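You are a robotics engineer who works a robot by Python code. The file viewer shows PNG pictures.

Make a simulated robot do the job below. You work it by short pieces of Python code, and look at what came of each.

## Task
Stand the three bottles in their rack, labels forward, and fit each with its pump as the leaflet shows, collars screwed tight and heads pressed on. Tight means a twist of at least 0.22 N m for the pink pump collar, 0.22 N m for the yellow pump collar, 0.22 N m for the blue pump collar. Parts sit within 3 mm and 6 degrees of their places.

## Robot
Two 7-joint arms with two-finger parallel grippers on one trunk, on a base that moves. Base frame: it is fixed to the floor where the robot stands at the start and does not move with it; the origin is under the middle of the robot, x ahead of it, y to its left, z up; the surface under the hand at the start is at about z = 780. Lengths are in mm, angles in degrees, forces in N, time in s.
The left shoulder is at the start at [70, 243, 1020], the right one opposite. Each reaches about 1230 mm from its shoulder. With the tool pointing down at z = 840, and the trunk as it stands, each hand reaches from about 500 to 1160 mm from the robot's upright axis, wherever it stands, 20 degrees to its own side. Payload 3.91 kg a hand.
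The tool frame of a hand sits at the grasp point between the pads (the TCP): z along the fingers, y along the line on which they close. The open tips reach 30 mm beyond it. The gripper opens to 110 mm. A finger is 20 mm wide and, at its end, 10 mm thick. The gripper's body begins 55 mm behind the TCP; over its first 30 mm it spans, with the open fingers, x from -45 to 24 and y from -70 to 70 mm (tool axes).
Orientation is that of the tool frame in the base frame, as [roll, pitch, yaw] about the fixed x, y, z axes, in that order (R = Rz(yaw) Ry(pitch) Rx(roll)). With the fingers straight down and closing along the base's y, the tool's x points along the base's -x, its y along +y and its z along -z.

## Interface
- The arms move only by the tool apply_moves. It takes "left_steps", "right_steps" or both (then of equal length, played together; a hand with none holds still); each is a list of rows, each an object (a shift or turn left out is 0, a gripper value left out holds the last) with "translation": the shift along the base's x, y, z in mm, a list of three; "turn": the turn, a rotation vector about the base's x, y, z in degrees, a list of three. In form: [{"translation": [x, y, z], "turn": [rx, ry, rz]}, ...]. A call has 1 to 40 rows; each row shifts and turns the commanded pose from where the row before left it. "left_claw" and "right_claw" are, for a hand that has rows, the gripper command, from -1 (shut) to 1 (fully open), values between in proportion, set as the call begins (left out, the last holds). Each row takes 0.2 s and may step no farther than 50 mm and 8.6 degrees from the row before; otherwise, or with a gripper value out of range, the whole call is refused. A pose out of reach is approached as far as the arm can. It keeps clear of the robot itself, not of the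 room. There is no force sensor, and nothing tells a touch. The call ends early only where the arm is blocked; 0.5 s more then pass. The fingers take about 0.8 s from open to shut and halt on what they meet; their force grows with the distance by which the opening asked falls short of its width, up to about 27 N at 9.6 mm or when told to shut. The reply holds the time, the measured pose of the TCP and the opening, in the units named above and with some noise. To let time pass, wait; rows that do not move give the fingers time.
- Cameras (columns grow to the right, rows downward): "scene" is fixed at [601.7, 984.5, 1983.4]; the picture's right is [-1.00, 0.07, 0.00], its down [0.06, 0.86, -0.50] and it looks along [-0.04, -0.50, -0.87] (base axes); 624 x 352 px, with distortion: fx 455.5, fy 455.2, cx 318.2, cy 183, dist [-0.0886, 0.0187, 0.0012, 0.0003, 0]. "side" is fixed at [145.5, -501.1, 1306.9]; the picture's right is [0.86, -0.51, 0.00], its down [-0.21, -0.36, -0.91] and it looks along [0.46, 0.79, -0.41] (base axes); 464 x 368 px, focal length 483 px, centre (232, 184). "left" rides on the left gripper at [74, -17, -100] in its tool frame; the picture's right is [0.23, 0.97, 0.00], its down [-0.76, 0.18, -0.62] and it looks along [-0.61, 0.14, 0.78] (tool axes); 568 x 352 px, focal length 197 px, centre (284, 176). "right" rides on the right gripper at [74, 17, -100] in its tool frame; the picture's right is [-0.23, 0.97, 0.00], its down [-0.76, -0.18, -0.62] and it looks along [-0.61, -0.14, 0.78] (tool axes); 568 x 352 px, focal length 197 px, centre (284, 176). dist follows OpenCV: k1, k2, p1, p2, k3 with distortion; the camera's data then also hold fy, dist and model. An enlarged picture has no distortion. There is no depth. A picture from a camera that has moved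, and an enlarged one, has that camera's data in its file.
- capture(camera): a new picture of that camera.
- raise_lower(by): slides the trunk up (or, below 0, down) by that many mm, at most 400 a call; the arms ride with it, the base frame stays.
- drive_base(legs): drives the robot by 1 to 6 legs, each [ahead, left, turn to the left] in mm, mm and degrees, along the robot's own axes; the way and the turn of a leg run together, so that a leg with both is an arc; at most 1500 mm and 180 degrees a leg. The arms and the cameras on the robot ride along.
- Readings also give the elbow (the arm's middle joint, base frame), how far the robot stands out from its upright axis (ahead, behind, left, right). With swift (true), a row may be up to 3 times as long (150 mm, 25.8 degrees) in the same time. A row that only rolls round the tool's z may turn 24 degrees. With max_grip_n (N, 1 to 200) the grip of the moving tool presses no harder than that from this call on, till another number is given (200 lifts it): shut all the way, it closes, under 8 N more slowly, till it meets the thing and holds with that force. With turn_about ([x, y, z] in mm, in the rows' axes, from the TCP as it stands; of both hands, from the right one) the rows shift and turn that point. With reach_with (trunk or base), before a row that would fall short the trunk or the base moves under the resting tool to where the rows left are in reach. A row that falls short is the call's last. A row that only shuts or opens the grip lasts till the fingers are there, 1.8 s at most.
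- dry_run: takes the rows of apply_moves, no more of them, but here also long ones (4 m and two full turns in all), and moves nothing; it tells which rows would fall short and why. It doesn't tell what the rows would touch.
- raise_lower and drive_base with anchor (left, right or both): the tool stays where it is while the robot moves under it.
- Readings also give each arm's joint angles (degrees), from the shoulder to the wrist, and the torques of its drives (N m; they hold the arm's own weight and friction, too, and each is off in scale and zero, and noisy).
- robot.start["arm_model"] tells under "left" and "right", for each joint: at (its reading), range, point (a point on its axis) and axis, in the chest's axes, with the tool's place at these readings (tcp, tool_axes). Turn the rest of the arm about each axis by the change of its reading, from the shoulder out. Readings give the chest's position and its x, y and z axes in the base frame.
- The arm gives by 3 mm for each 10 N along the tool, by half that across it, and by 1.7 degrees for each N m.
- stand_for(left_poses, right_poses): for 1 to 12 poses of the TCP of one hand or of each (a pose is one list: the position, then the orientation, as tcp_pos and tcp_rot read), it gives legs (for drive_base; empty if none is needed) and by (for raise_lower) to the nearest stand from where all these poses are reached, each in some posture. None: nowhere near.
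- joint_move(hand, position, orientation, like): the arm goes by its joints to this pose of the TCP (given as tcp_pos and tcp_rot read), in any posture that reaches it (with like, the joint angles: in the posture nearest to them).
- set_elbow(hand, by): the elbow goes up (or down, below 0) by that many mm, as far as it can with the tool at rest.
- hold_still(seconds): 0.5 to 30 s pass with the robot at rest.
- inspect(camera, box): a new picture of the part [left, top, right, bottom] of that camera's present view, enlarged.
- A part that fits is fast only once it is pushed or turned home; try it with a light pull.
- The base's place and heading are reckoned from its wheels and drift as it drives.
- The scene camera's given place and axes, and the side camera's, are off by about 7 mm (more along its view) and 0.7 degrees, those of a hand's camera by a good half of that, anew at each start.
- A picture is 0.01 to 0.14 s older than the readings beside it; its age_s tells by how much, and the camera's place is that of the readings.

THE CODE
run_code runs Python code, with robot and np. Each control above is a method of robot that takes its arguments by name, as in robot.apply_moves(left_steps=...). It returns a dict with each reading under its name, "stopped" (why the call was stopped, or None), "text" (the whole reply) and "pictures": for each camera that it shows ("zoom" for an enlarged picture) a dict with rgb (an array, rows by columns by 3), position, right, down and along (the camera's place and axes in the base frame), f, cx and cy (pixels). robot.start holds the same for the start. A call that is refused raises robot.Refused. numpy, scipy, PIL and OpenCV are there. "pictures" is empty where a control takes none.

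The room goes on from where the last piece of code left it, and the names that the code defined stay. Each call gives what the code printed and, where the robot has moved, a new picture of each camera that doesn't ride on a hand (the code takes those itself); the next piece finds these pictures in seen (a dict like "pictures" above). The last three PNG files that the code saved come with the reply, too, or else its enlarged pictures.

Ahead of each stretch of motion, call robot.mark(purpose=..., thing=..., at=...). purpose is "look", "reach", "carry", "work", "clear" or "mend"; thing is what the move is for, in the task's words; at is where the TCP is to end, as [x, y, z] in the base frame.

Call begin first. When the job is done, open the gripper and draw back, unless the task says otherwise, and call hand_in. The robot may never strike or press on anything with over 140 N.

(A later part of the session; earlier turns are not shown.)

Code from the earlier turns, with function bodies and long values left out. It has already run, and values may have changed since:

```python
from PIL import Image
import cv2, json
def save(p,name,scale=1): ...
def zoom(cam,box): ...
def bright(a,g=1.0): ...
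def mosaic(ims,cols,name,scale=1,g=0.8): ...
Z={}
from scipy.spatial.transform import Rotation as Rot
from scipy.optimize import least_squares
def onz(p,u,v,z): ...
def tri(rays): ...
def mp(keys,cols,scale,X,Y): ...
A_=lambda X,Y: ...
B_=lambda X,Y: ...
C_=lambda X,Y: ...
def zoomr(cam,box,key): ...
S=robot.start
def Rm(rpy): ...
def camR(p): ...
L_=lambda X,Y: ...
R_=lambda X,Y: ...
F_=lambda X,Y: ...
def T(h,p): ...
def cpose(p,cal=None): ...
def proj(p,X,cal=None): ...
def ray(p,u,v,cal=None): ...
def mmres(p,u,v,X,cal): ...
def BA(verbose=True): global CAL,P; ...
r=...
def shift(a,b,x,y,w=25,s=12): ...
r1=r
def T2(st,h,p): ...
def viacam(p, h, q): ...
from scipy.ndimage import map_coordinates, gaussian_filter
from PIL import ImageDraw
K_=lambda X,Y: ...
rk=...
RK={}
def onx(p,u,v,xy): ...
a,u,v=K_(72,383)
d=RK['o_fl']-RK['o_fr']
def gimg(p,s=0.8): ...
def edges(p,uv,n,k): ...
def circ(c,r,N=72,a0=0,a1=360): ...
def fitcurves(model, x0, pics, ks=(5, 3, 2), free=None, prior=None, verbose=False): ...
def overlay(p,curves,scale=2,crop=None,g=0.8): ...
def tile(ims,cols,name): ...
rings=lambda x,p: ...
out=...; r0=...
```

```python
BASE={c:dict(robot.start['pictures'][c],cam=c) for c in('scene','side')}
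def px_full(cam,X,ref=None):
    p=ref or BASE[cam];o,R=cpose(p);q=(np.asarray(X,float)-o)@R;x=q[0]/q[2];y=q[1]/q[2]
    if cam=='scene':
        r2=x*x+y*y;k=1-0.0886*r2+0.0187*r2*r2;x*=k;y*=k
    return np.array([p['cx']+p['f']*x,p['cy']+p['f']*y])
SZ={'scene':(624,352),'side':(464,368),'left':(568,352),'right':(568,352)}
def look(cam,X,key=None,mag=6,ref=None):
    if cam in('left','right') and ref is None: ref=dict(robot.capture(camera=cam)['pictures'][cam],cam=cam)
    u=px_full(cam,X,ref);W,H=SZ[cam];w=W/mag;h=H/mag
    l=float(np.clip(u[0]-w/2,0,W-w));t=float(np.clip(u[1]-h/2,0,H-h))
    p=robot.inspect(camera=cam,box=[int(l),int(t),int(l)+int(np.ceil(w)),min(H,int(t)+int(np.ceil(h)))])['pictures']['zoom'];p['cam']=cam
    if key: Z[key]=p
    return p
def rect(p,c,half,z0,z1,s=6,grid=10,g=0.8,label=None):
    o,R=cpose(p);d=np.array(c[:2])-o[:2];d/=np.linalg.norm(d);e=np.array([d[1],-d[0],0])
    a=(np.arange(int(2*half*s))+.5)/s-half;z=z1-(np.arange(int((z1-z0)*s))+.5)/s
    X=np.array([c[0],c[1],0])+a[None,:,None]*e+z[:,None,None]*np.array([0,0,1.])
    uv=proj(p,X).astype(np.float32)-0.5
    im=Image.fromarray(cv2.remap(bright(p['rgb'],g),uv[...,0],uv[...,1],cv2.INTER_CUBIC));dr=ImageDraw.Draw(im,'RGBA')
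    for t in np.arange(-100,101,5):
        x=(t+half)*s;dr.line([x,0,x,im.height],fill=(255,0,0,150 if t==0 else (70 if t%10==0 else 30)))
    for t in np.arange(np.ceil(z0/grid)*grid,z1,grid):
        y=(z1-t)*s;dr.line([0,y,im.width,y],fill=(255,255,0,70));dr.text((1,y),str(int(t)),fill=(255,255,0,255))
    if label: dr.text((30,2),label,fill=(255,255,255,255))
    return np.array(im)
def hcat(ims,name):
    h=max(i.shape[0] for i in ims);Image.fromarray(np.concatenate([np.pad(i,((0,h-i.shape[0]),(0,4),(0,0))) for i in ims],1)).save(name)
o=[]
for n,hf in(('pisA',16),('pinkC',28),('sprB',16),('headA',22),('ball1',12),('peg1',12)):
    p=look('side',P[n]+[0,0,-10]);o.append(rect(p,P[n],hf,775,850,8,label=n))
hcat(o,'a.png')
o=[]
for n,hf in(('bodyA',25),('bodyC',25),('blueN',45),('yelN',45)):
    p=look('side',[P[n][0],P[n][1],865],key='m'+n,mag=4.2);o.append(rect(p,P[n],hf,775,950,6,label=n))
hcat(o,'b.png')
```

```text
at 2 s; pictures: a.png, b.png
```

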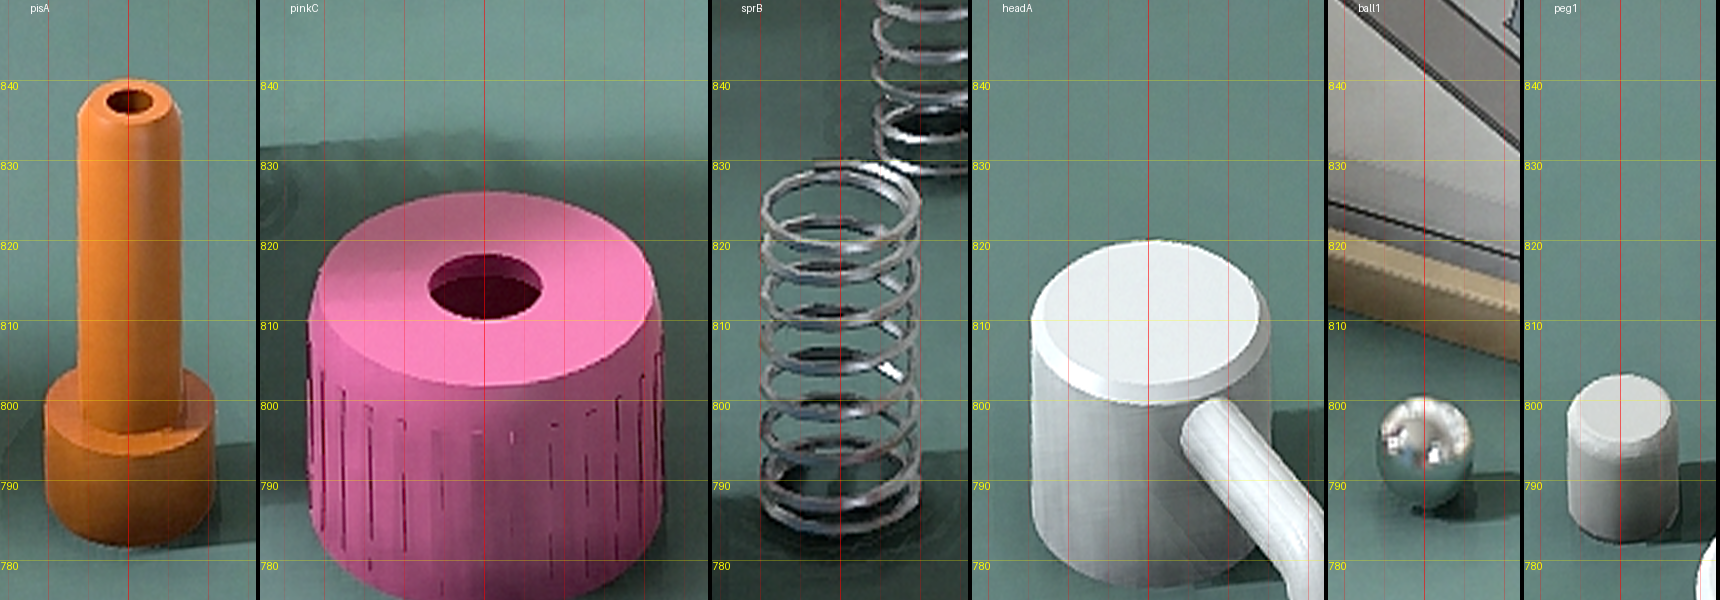

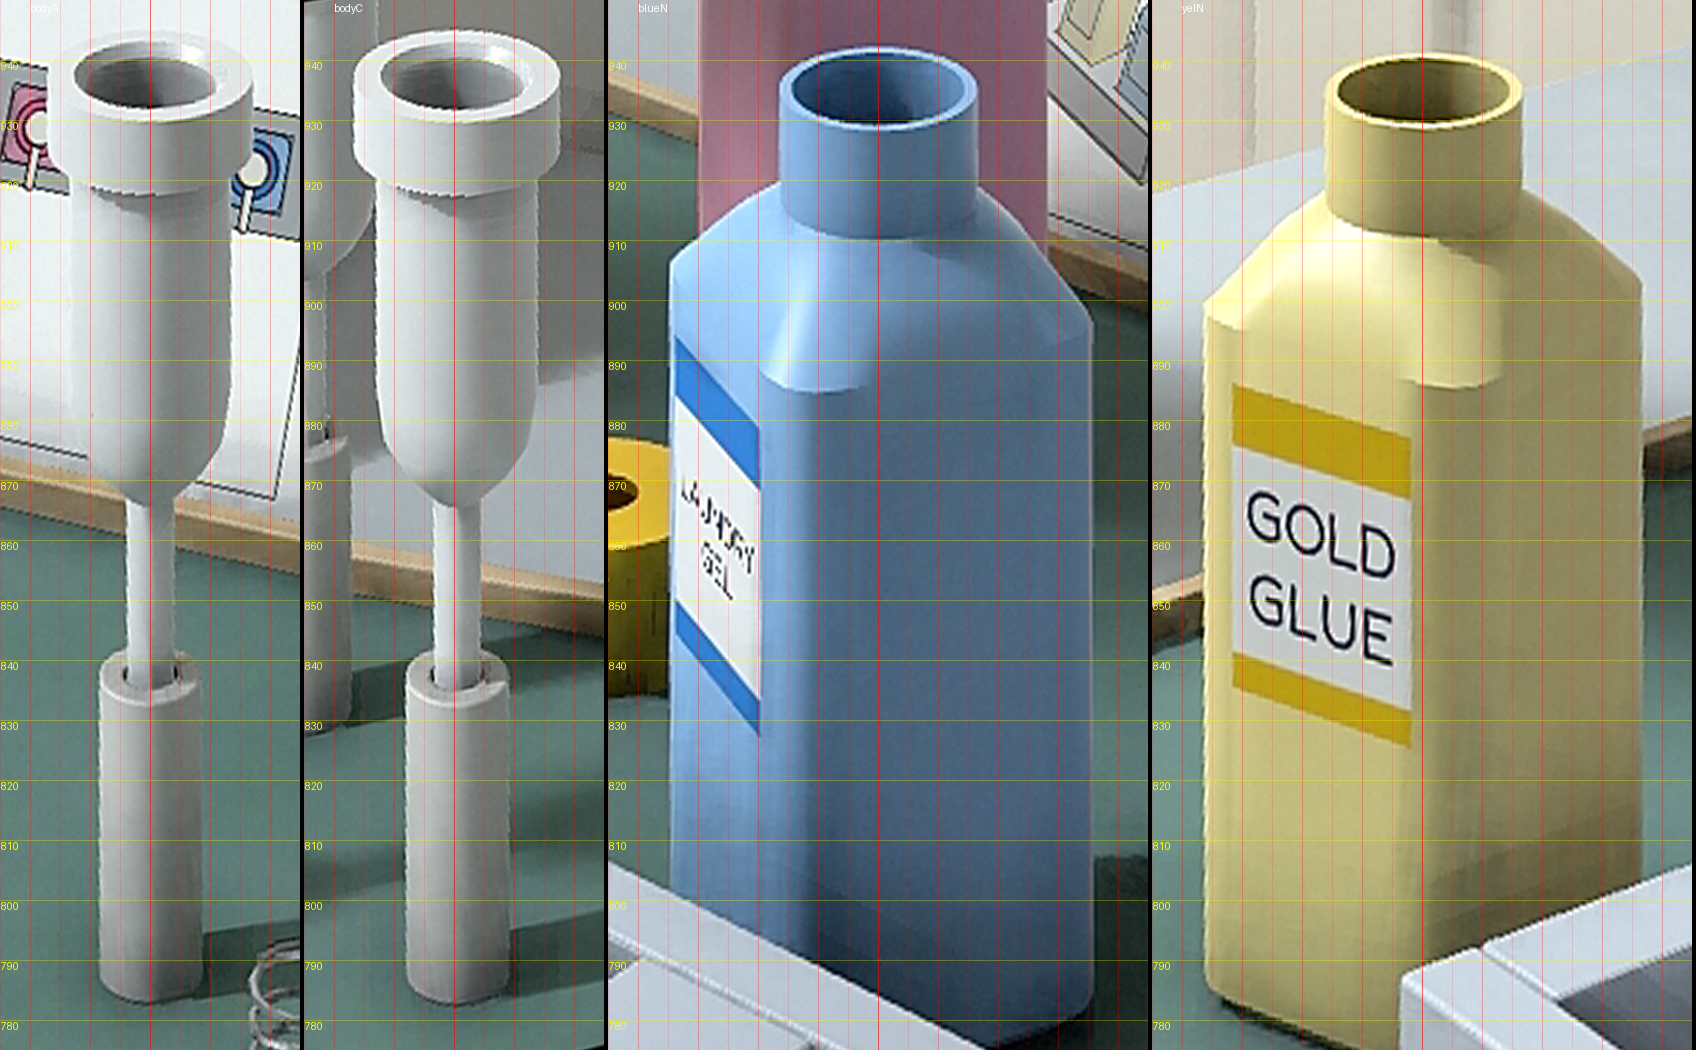

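```python
ZM=787.3
def silx(p,pts2):
    o,_=cpose(p);c=pts2.mean(0);d=c-o[:2];a=np.arctan2(d[0]*(pts2-o[:2])[:,1]-d[1]*(pts2-o[:2])[:,0],(pts2-o[:2])@d);return pts2[a.argmin()],pts2[a.argmax()]
def vline(xy,z0,z1,N=25): return np.stack([np.full(N,xy[0]),np.full(N,xy[1]),np.linspace(z0,z1,N)],1)
def cyl(p,c,r,z0,z1,N=20):
    o,_=cpose(p);d=o[:2]-np.array(c[:2]);D=np.linalg.norm(d);a=np.arctan2(d[1],d[0]);b=np.arccos(min(1,r/D))
    return [vline([c[0]+r*np.cos(a+s*b),c[1]+r*np.sin(a+s*b)],z0,z1,N) for s in(-1,1)]
def rsq(x,y,yaw,a,b,rc):
    t=np.radians(np.arange(0,360,1.0)+.5);q=np.stack([np.sign(np.cos(t))*(a-rc)+rc*np.cos(t),np.sign(np.sin(t))*(b-rc)+rc*np.sin(t)],1)
    c,s=np.cos(np.radians(yaw)),np.sin(np.radians(yaw));return q@np.array([[c,s],[-s,c]])+[x,y]
def line(a,b,N=15): return np.linspace(np.array(a,float),np.array(b,float),N)
def bottle(x,p):
    X,Y,zt,yaw,a,b,rc,lw,l0,l1=x  # yaw = direction of label normal
    out=[circ([X,Y,zt],16.5),circ([X,Y,zt],14.4)]+cyl(p,[X,Y],16.5,zt-15,zt-2,8)
    out+=[vline(q,zt-125,zt-40) for q in silx(p,rsq(X,Y,yaw,a,b,rc))]
    n=np.array([np.cos(np.radians(yaw)),np.sin(np.radians(yaw)),0]);t=np.array([-n[1],n[0],0]);c=np.array([X,Y,zt])+n*(a+.2)
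    if (cpose(p)[0]-c)@n>30:
        f=lambda s,z:c+t*s*lw+[0,0,z]
        out+=[line(f(-.9,l0),f(.9,l0)),line(f(-.9,l1),f(.9,l1)),line(f(-1,l0+10),f(-1,l1-12)),line(f(1,l0+10),f(1,l1-12))]
    return out
for nm,cs in(('blue',[(L_(568,175),C_(1109,341)),(L_(697,207),C_(1062,290))]),): pass
a,u,v=B_(274,363);a2,u2,v2=B_(394,366);q=onz(Z[a],u,v,889);q2=onz(Z[a],u2,v2,889);print('pink',q,q2,np.degrees(np.arctan2(*(q2-q)[[1,0]]))-90)
a,u,v=L_(449,247);a2,u2,v2=L_(592,281);q=onz(Z[a],u,v,889);q2=onz(Z[a],u2,v2,889);print('blue',q,q2,np.degrees(np.arctan2(*(q2-q)[[1,0]]))+90)
a,u,v=C_(113,241);a2,u2,v2=C_(206,252);q=onz(Z[a],u,v,889);q2=onz(Z[a],u2,v2,889);print('yel',q,q2,np.degrees(np.arctan2(*(q2-q)[[1,0]]))-90)
```

```text
pink [689.2 452.8 889. ] [653.2 456.3 889. ] 84.42772806514341
blue [553.1 252.8 889. ] [555.6 288.5 889. ] 175.98160504563185
yel [379.7 445.6 889. ] [403.9 420.2 889. ] -136.24179116487585
at 2 s; pictures: none, as the robot has not moved
```

```python
look('scene',[*P['blueN'][:2],860],'sblue',5);look('scene',[*P['pinkN'][:2],860],'spink',5);look('side',[*P['pinkN'][:2],880],'mpink',5)
zoomr('left',[165,20,275,110],'lyel');zoomr('left',[55,100,175,190],'lblue')
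BOT={};out=[]
for n,yaw,pk in(('blueN',176,['sblue','mblueN','lblue']),('yelN',-136.2,['myelN','lyel','sf2']),('pinkN',84.4,['spink','mpink','l3'])):
    x0=list(P[n])+[yaw,28,28,8,18,-99,-46.5]
    x,e,m=fitcurves(bottle,x0,[Z[k] for k in pk],ks=(5,3,2),prior=lambda x:np.array([(x[6]-8)*1,(x[4]-28)*.3,(x[5]-28)*.3,(x[4]-x[5])*3]));print(n,x.round(2).tolist(),round(e,2),m);BOT[n]=x
    out+=[overlay(Z[k],bottle(x,Z[k]),1.5,([x[0],x[1],875],290)) for k in pk]
tile(out,3,'a.png')
```

```text
blueN [581.05, 270.91, 935.75, 175.19, 29.07, 29.69, 11.28, 18.12, -99.4, -43.31] 0.37 688
Traceback (most recent call last):
  File "code13", line 7, in <module>
    x,e,m=fitcurves(bottle,x0,[Z[k] for k in pk],ks=(5,3,2),prior=lambda x:np.array([(x[6]-8)*1,(x[4]-28)*.3,(x[5]-28)*.3,(x[4]-x[5])*3]));print(n,x.round(2).tolist(),round(e,2),m);BOT[n]=x
          ~~~~~~~~~^^^^^^^^^^^^^^^^^^^^^^^^^^^^^^^^^^^^^^^^^^^^^^^^^^^^^^^^^^^^^^^^^^^^^^^^^^^^^^^^^^^^^^^^^^^^^^^^^^^^^^^^^^^^^^^^^^^^^^^
  File "code10", line 34, in fitcurves
    s=least_squares(f,x[free],loss='cauchy',f_scale=0.5);x[free]=s.x
  File "code10", line 31, in f
    res.append((((proj(p,cache[id(p)][ci])-e)*n).sum(1))[ok])
                         ~~~~~~~~~~~~^^^^
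IndexError: list index out of range
at 2 s; pictures: 074_zoom.png, 075_zoom.png, 076_zoom.png
```

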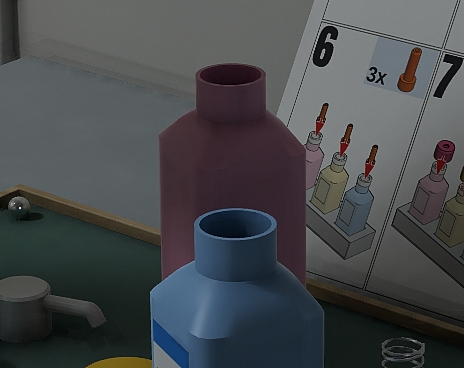

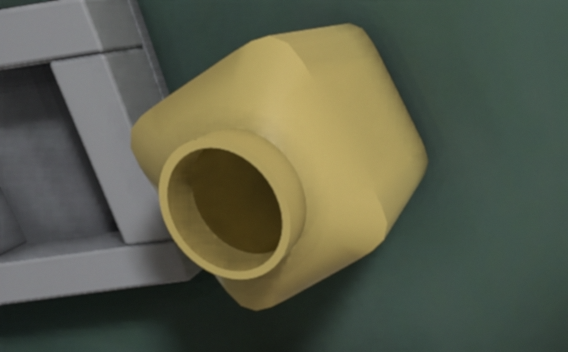

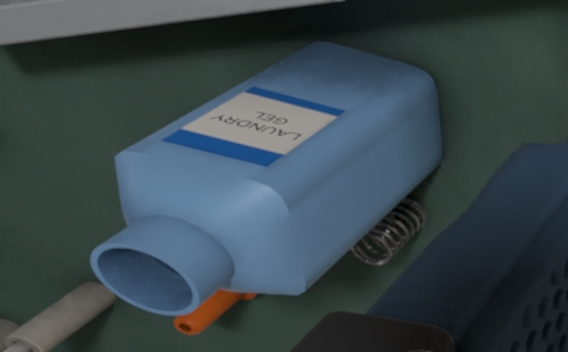

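```python
def bottle(x,p):
    X,Y,zt,yaw,a,b,rc,lw,l0,l1=x
    out=[circ([X,Y,zt],16.5,40),circ([X,Y,zt],14.4,40)]+cyl(p,[X,Y],16.5,zt-15,zt-2,8)
    out+=[vline(q,zt-125,zt-40) for q in silx(p,rsq(X,Y,yaw,a,b,rc))]
    n=np.array([np.cos(np.radians(yaw)),np.sin(np.radians(yaw)),0]);t=np.array([-n[1],n[0],0]);c=np.array([X,Y,zt])+n*(a+.2)
    if p.get('lab'):
        f=lambda s,z:c+t*s*lw+[0,0,z]
        out+=[line(f(-.9,l0),f(.9,l0)),line(f(-.9,l1),f(.9,l1)),line(f(-1,l0+10),f(-1,l1-12)),line(f(1,l0+10),f(1,l1-12))]
    return out
for k in('mblueN','lblue','myelN','spink'): Z[k]['lab']=True
# the left camera's reported place changed by 0.4 mm although it did not move: use the calibrated one
for k in('lyel','lblue','k3','k4'):
    for q in('position','right','down','along'): Z[k][q]=Z['l1'][q]
BOT={};out=[]
for n,yaw,pk in(('blueN',176,['sblue','mblueN','lblue']),('yelN',-136.2,['myelN','lyel','sf2']),('pinkN',84.4,['spink','mpink','l3'])):
    x0=list(P[n])+[yaw,28.5,28.5,9,18,-99,-46.5]
    x,e,m=fitcurves(bottle,x0,[Z[k] for k in pk],ks=(4,2,1.5),prior=lambda x:np.array([(x[6]-9)*.3,(x[4]-28.5)*.3,(x[5]-28.5)*.3,(x[4]-x[5])*3]));print(n,x.round(2).tolist(),round(e,2),m);BOT[n]=x
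    out+=[overlay(Z[k],bottle(x,Z[k]),1.6,([x[0],x[1],875],290)) for k in pk]
tile(out,3,'a.png')
```

```text
blueN [581.0, 270.94, 935.62, 175.21, 29.0, 29.86, 11.47, 18.11, -99.19, -43.51] 0.28 518
yelN [412.56, 444.74, 934.96, -139.14, 28.87, 28.77, 8.86, 12.8, 14448.64, 14251.44] 0.31 309
pinkN [668.5, 427.32, 935.25, 84.62, 29.04, 29.28, 12.13, 18.0, -93.01, -42.96] 0.24 375
at 2 s; pictures: a.png
```

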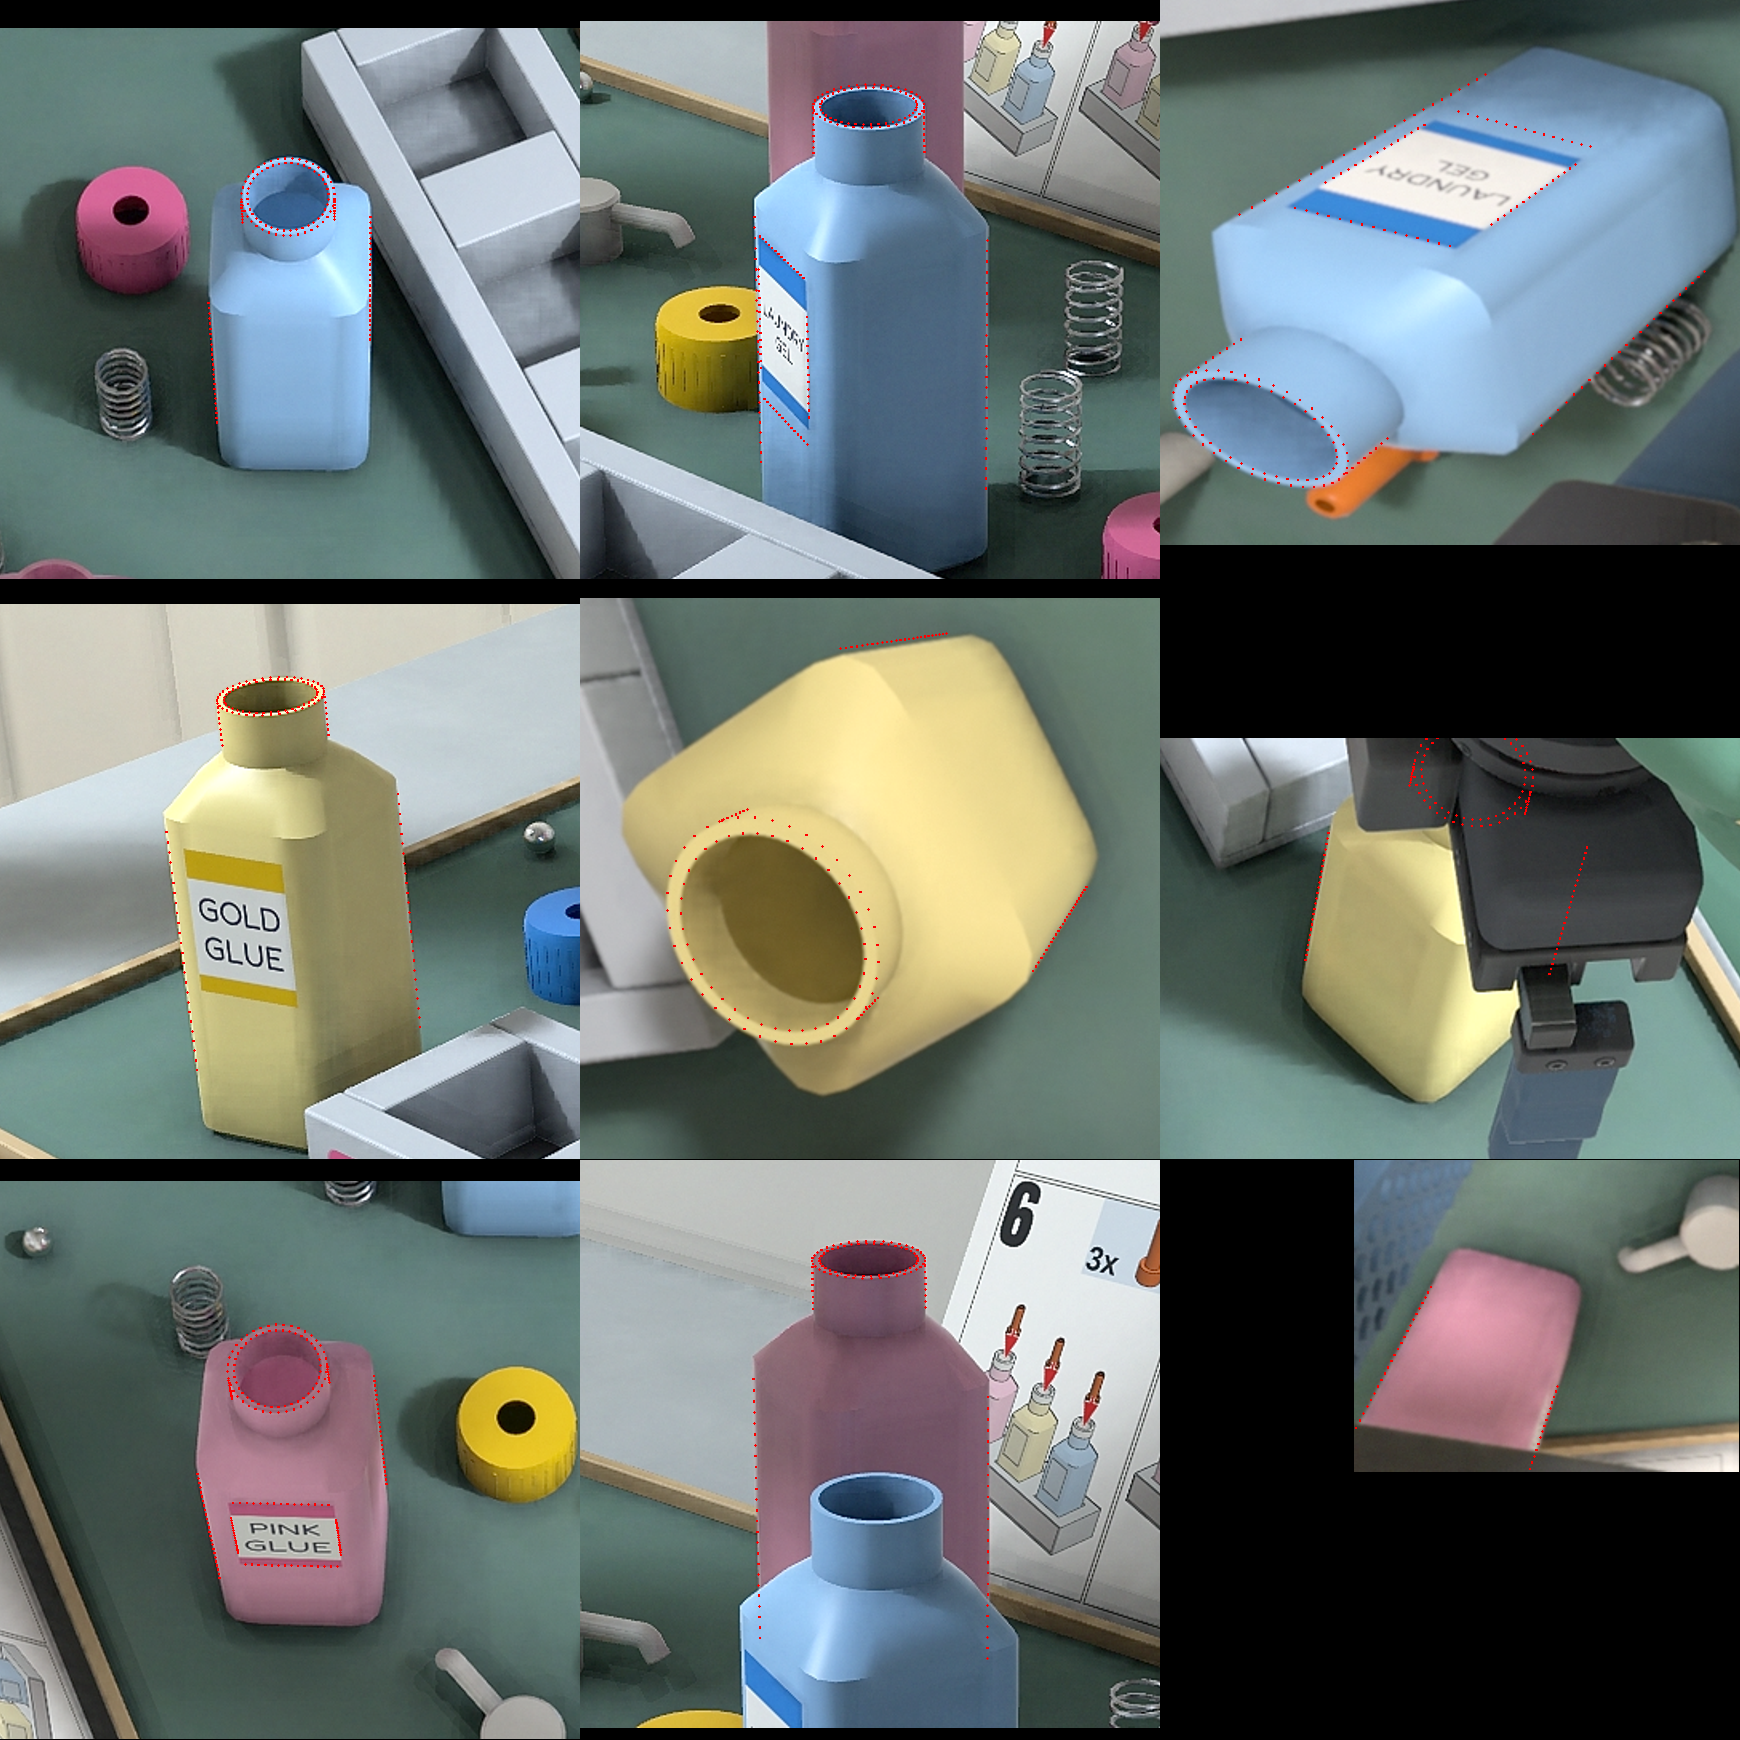

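```python
U=np.array([np.cos(np.radians(20)),np.sin(np.radians(20)),0]);V=np.array([-U[1],U[0],0]);EZ=np.array([0,0,1.])
def top(p,c,half,s=8,g=0.8,marks=(),label=None,axes=None):
    u_,v_=axes or (U,V)
    a=(np.arange(int(2*half*s))+.5)/s-half
    X=np.array(c,float)-a[None,:,None]*v_-a[:,None,None]*u_   # up = away from robot, right = robot's right
    uv=proj(p,X).astype(np.float32)-0.5
    im=Image.fromarray(cv2.remap(bright(p['rgb'],g),uv[...,0],uv[...,1],cv2.INTER_CUBIC));dr=ImageDraw.Draw(im,'RGBA')
    for t in marks:
        x=(t+half)*s;dr.line([x,0,x,im.height],fill=(255,0,0,110));dr.line([0,x,im.width,x],fill=(255,0,0,110))
    if label: dr.text((3,2),label,fill=(255,255,0,255))
    return np.array(im)
PK={'pink':np.array([445.1,335.7,830.7]),'yel':np.array([477.5,246.4,830.7]),'blue':np.array([510.0,157.2,830.7])}
o=[]
for n in PK:
    o+=[top(look('scene',PK[n]),PK[n],36,8,marks=(-30,30),label=n+' scene'),top(look('side',PK[n]),PK[n],36,8,marks=(-30,30),label='side'),top(Z['k3'],PK[n],36,8,marks=(-30,30),label='left')]
tile(o,3,'a.png')
```

```text
at 2 s; pictures: a.png
```

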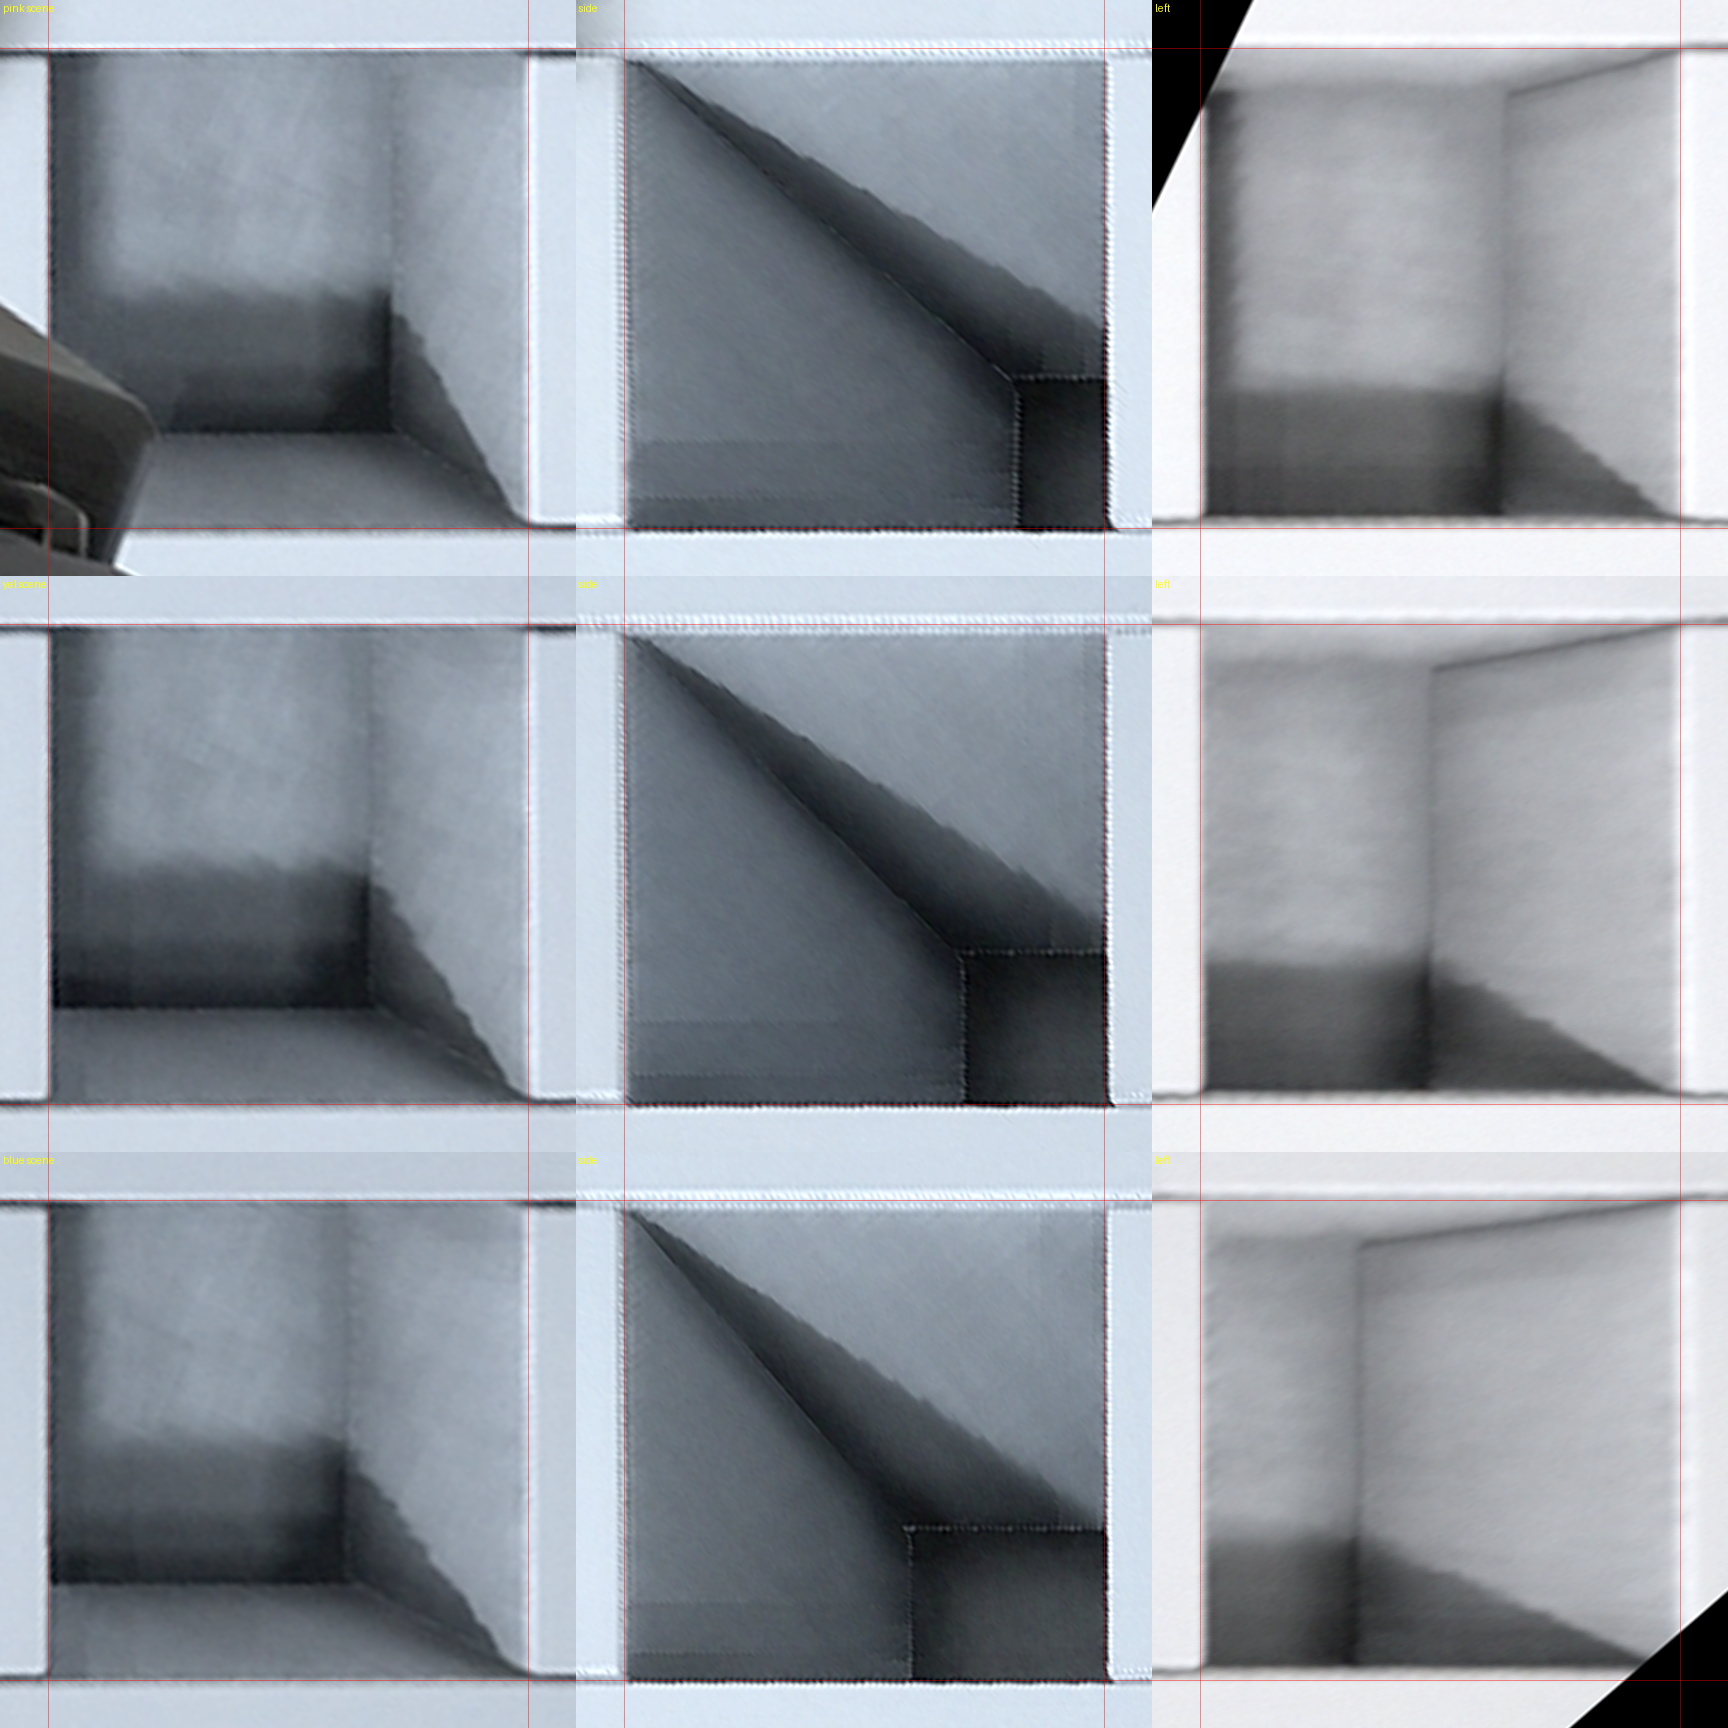

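```python
def Rpsi(psi): return Rm([180,0,180+psi])
CMD={h:{'p':np.array(r[h+'_tcp_pos'],float),'R':Rm(r[h+'_tcp_rot']),'psi':0.0} for h in('left','right')}
CMD['right']['p']=np.array([739.5,25.7,1065.0])
MOUNT={}
for h,k in(('left','l1'),('right','r1')):
    R=Rm(S[h+'_tcp_rot']);t=np.array(S[h+'_tcp_pos']);o,Rc=cpose(Z[k]);MOUNT[h]=(R.T@(o-t),R.T@Rc);print(h,MOUNT[h][0])
def plan(p0,psi0,wps,v=44,w=8.0,blend=40,ease=True,vend=None):
    # wps: list of (x,y,z,psi[,speed per row[,blend]]); returns sampled (N,4)
    pts=[np.r_[p0,psi0]]+[np.array(q[:4],float) for q in wps];sp=[(q[4] if len(q)>4 else v) for q in wps];bl=[(q[5] if len(q)>5 else blend) for q in wps]
    dense=[pts[0]];vs=[]
    def seg(a,b,s):
        for t in np.linspace(0,1,41)[1:]: dense.append(a+(b-a)*t);vs.append(s)
    cur=pts[0]
    for i in range(1,len(pts)):
        if i<len(pts)-1:
            a,b,c=pts[i-1],pts[i],pts[i+1];l1=np.linalg.norm((b-a)[:3]);l2=np.linalg.norm((c-b)[:3])
            d1=min(bl[i-1],l1*(0.5 if i>1 else 0.9));d2=min(bl[i-1],l2*(0.5 if i<len(pts)-2 else 0.9));d=min(d1,d2)
            s=b+(a-b)*d/max(l1,1e-6);e=b+(c-b)*d/max(l2,1e-6);seg(cur,s,sp[i-1])
            for t in np.linspace(0,1,21)[1:]: dense.append((1-t)**2*s+2*t*(1-t)*b+t*t*e);vs.append(sp[i-1]*(1-t)+sp[i]*t)
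            cur=e
        else: seg(cur,pts[i],sp[i-1])
    D=np.array(dense);dl=np.linalg.norm(np.diff(D[:,:3],axis=0),axis=1);da=np.abs(np.diff(D[:,3]));vs=np.array(vs,float)
    ds=np.maximum(dl,da*44/8.0)+1e-9;vl=ds/np.maximum(dl/vs,da/w+1e-12);vl=np.minimum(vl,60);acc=22.
    vv=np.r_[vl,0];vv[0]=0;vv[1:-1]=np.minimum(vl[1:],vl[:-1])
    for i in range(1,len(vv)): vv[i]=min(vv[i],np.sqrt(vv[i-1]**2+2*acc*ds[i-1]))
    for i in range(len(vv)-2,-1,-1): vv[i]=min(vv[i],np.sqrt(vv[i+1]**2+2*acc*ds[i]))
    t=np.r_[0,np.cumsum(ds/np.maximum((vv[1:]+vv[:-1])/2,1e-6))];N=max(1,int(np.ceil(t[-1])))
    ts=np.linspace(0,t[-1],N+1)[1:];return np.stack([np.interp(ts,t,D[:,j]) for j in range(4)],1)
TILT={'left':np.eye(3),'right':np.eye(3)}
def torows(h,Q,c=None):
    c=c or CMD[h];p=c['p'];R=c['R'];rows=[]
    for q in Q:
        Rn=TILT[h]@Rpsi(q[3]);rows.append({'translation':(q[:3]-p).round(3).tolist(),'turn':np.degrees(Rot.from_matrix(Rn@R.T).as_rotvec()).round(4).tolist()});p=q[:3];R=Rn
    return rows,{'p':np.array(p),'R':R,'psi':float(Q[-1][3])}
def dry(h,wps):
    Q=[];prev=np.r_[CMD[h]['p'],CMD[h]['psi']]
    for q in wps:
        q=np.array(q[:4],float);n=int(abs(q[3]-prev[3])//90)+1
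        Q+=[prev+(q-prev)*(i+1)/n for i in range(n)];prev=q
    rows,_=torows(h,np.array(Q));return robot.dry_run(**{h+'_steps':rows})['text']
print(dry('left',[(412,445,1000,44),(412,445,893,44),(412,445,960,44),(477,246,960,20),(477,246,902,20),(477,246,1000,20),(668,427,1000,-95),(668,427,893,-95),(668,427,960,-95),(445,336,960,20),(445,336,902,20),(445,336,1000,20),(581,271,1000,-5),(581,271,893,-5),(510,157,960,20),(510,157,902,20),(510,157,1050,20)]))
print(dry('right',[(752,75,955,20),(752,75,1150,20),(445,336,1150,20),(445,336,975,20),(445,336,1050,20),(842,76,1000,20),(842,76,955,20),(842,76,1150,20),(510,157,1150,20),(510,157,975,20),(552,-57,1000,20),(552,-57,850,20)]))
```

```text
left [  77.1  -20.  -103.5]
right [ 73.4  18.2 -98.7]
every row is in reach
every row is in reach
at 2 s; pictures: scene, side
```

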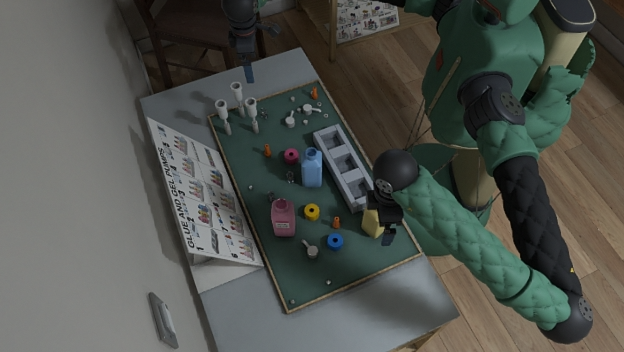

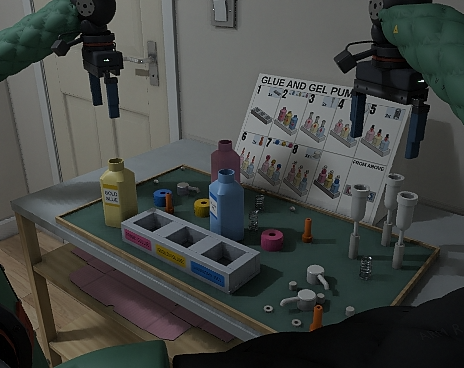

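```python
LOG=[];ST=r
def go(h,wps,claw=None,grip=None,pre=0,post=0,show=True,**kw):
    global ST
    Q=plan(CMD[h]['p'],CMD[h]['psi'],wps,**kw);Q=np.vstack([np.r_[CMD[h]['p'],CMD[h]['psi']]]*pre+[Q]+[Q[-1]]*post)
    assert len(Q)<=40,len(Q)
    rows,c=torows(h,Q);a={h+'_steps':rows}
    if claw is not None: a[h+'_claw']=float(claw/55.-1)
    if grip is not None: a['max_grip_n']=grip
    ST=robot.apply_moves(**a);CMD[h].update(c);rep(h,len(Q),show);return ST
def rep(h,n=0,show=True):
    e=np.array(ST[h+'_tcp_pos'])-CMD[h]['p'];dr=np.degrees(Rot.from_matrix(Rm(ST[h+'_tcp_rot'])@CMD[h]['R'].T).as_rotvec())
    LOG.append((h,CMD[h]['p'].copy(),CMD[h]['psi'],e,dr,ST))
    if show or ST['stopped']: print(h,'t',ST['t'],'n',n,'cmd',CMD[h]['p'],round(CMD[h]['psi'],1),'read-cmd',e,dr,'open',ST[h+'_opening'],'q',ST[h+'_joint angles'],'tau',ST[h+'_joint torques'],'STOP' if ST['stopped'] else '',ST['stopped'] or '')
def grip(h,opening,force=None,show=True):
    global ST
    a={h+'_steps':[{'translation':[0,0,0]}],h+'_claw':float(opening/55.-1)}
    if force is not None: a['max_grip_n']=force
    ST=robot.apply_moves(**a);rep(h,1,show);return ST
def mark(purpose,thing,at): robot.mark(purpose=purpose,thing=thing,at=[round(float(v),1) for v in at[:3]])
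x,e,m=fitcurves(bottle,list(P['yelN'])+[-136.2,29,29,11,18,-93,-43.3],[Z[k] for k in ['myelN','lyel','sf2']],ks=(4,2,1.5),free=[0,1,2,3]);print(x,e);BOT['yelN']=x
b=x;psi=b[3]+180
mark('reach','yellow bottle',[b[0],b[1],892])
go('left',[(b[0],b[1],990,psi),(b[0],b[1],892,psi,30)],claw=84)
print(ST['text'][:900])
```

```text
[ 412.6  444.7  934.9 -141.6   29.    29.    11.    18.   -93.   -43.3] 0.31130724485546396
left t 4.7 n 10 cmd [412.6 444.7 892. ] 38.4 read-cmd [-0.4 -2.6  0.6] [ 0.3 -0.  -0.1] open 84.1 q [-57.1, 83.9, 71.5, 143.8, 99.0, -101.1, 87.4] tau [10.58, 19.02, 12.88, -2.18, 0.07, 0.0, 0.09]  
t: 4.7
left_tcp_pos: [412.2, 442.1, 892.6]
left_tcp_rot: [179.8, 0.2, -141.7]
left_opening: 84.1
left_joint angles: [-57.1, 83.9, 71.5, 143.8, 99.0, -101.1, 87.4]
left_joint torques: [10.58, 19.02, 12.88, -2.18, 0.07, 0.0, 0.09]
left_elbow: [57.2, 784.8, 986.1]
right_tcp_pos: [739.5, 24.8, 1064.7]
right_tcp_rot: [-179.9, 0.0, -180.0]
right_opening: 110.2
right_joint angles: [93.8, 21.7, -67.3, 95.5, -84.0, 113.5, -104.3]
right_joint torques: [53.56, 0.29, 16.43, -1.66, -0.83, -0.36, 0.24]
right_elbow: [583.8, -410.6, 1056.5]
left joints allow a turn about the tool's z of: [260.0, -80.0]
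trunk travel left (down, up): [-465.0, 475.0]
robot x, y, heading: [1.7, 2.4, -0.3]
stands out: [795.0, 270.0, 873.0, 497.0]
chest position: [7.1, 3.9, 1008.4]
chest axes: [[1.0, 0.0, -0.0074], [0.0, 1.0, -0.0034], [0.0074, 0.0034, 1.0]]
at 5 s; pictures: scene, side
```

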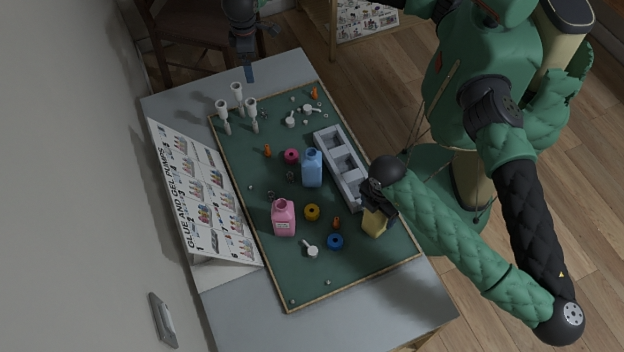

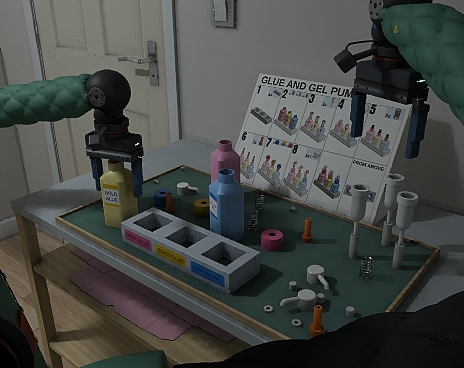

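```python
_cp=cpose
def cpose(p,cal=None):
    if cal is None and 'pose' in p: return p['pose']
    return _cp(p,cal)
def toolcam(h,c=None):
    c=c or CMD[h];return (c['p']+c['R']@MOUNT[h][0],c['R']@MOUNT[h][1])
def hand(h,X=None,mag=3,key=None):
    # hand picture, posed by the commanded tool pose
    if X is None: p=dict(robot.capture(camera=h)['pictures'][h],cam=h)
    else: p=look(h,X,mag=mag,ref={'cam':h,'pose':toolcam(h),'f':197.,'cx':284.,'cy':176.})
    p['pose']=toolcam(h);p['cmd']={k:np.copy(v) for k,v in CMD[h].items()}
    if key: Z[key]=p
    return p
def tp(h,q,c=None): c=c or CMD[h];return c['p']+np.asarray(q,float)@c['R'].T
def fingers(h,op,c=None):
    o=[]
    for s in(-1,1):
        y=s*op/2;o+=[line(tp(h,[10,y,28],c),tp(h,[10,y,-30],c),20),line(tp(h,[-10,y,28],c),tp(h,[-10,y,-30],c),20),line(tp(h,[-9,y,30],c),tp(h,[9,y,30],c),10)]
    return o
p=hand('left',tp('left',[15,0,20]),1.6);p['lab']=True;p2=look('side',CMD['left']['p'],mag=5);p2['lab']=True;p3=look('scene',CMD['left']['p'],mag=5)
tile([overlay(q,bottle(b,q)+fingers('left',84),1.6) for q in(p,p2,p3)],2,'a.png')
x,e,m=fitcurves(bottle,b,[p2],free=[0,1,3]);print(x,e)
```

```text
[ 412.2  444.7  934.9 -140.9   29.    29.    11.    18.   -93.   -43.3] 0.26167566015399013
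at 5 s; pictures: a.png
```

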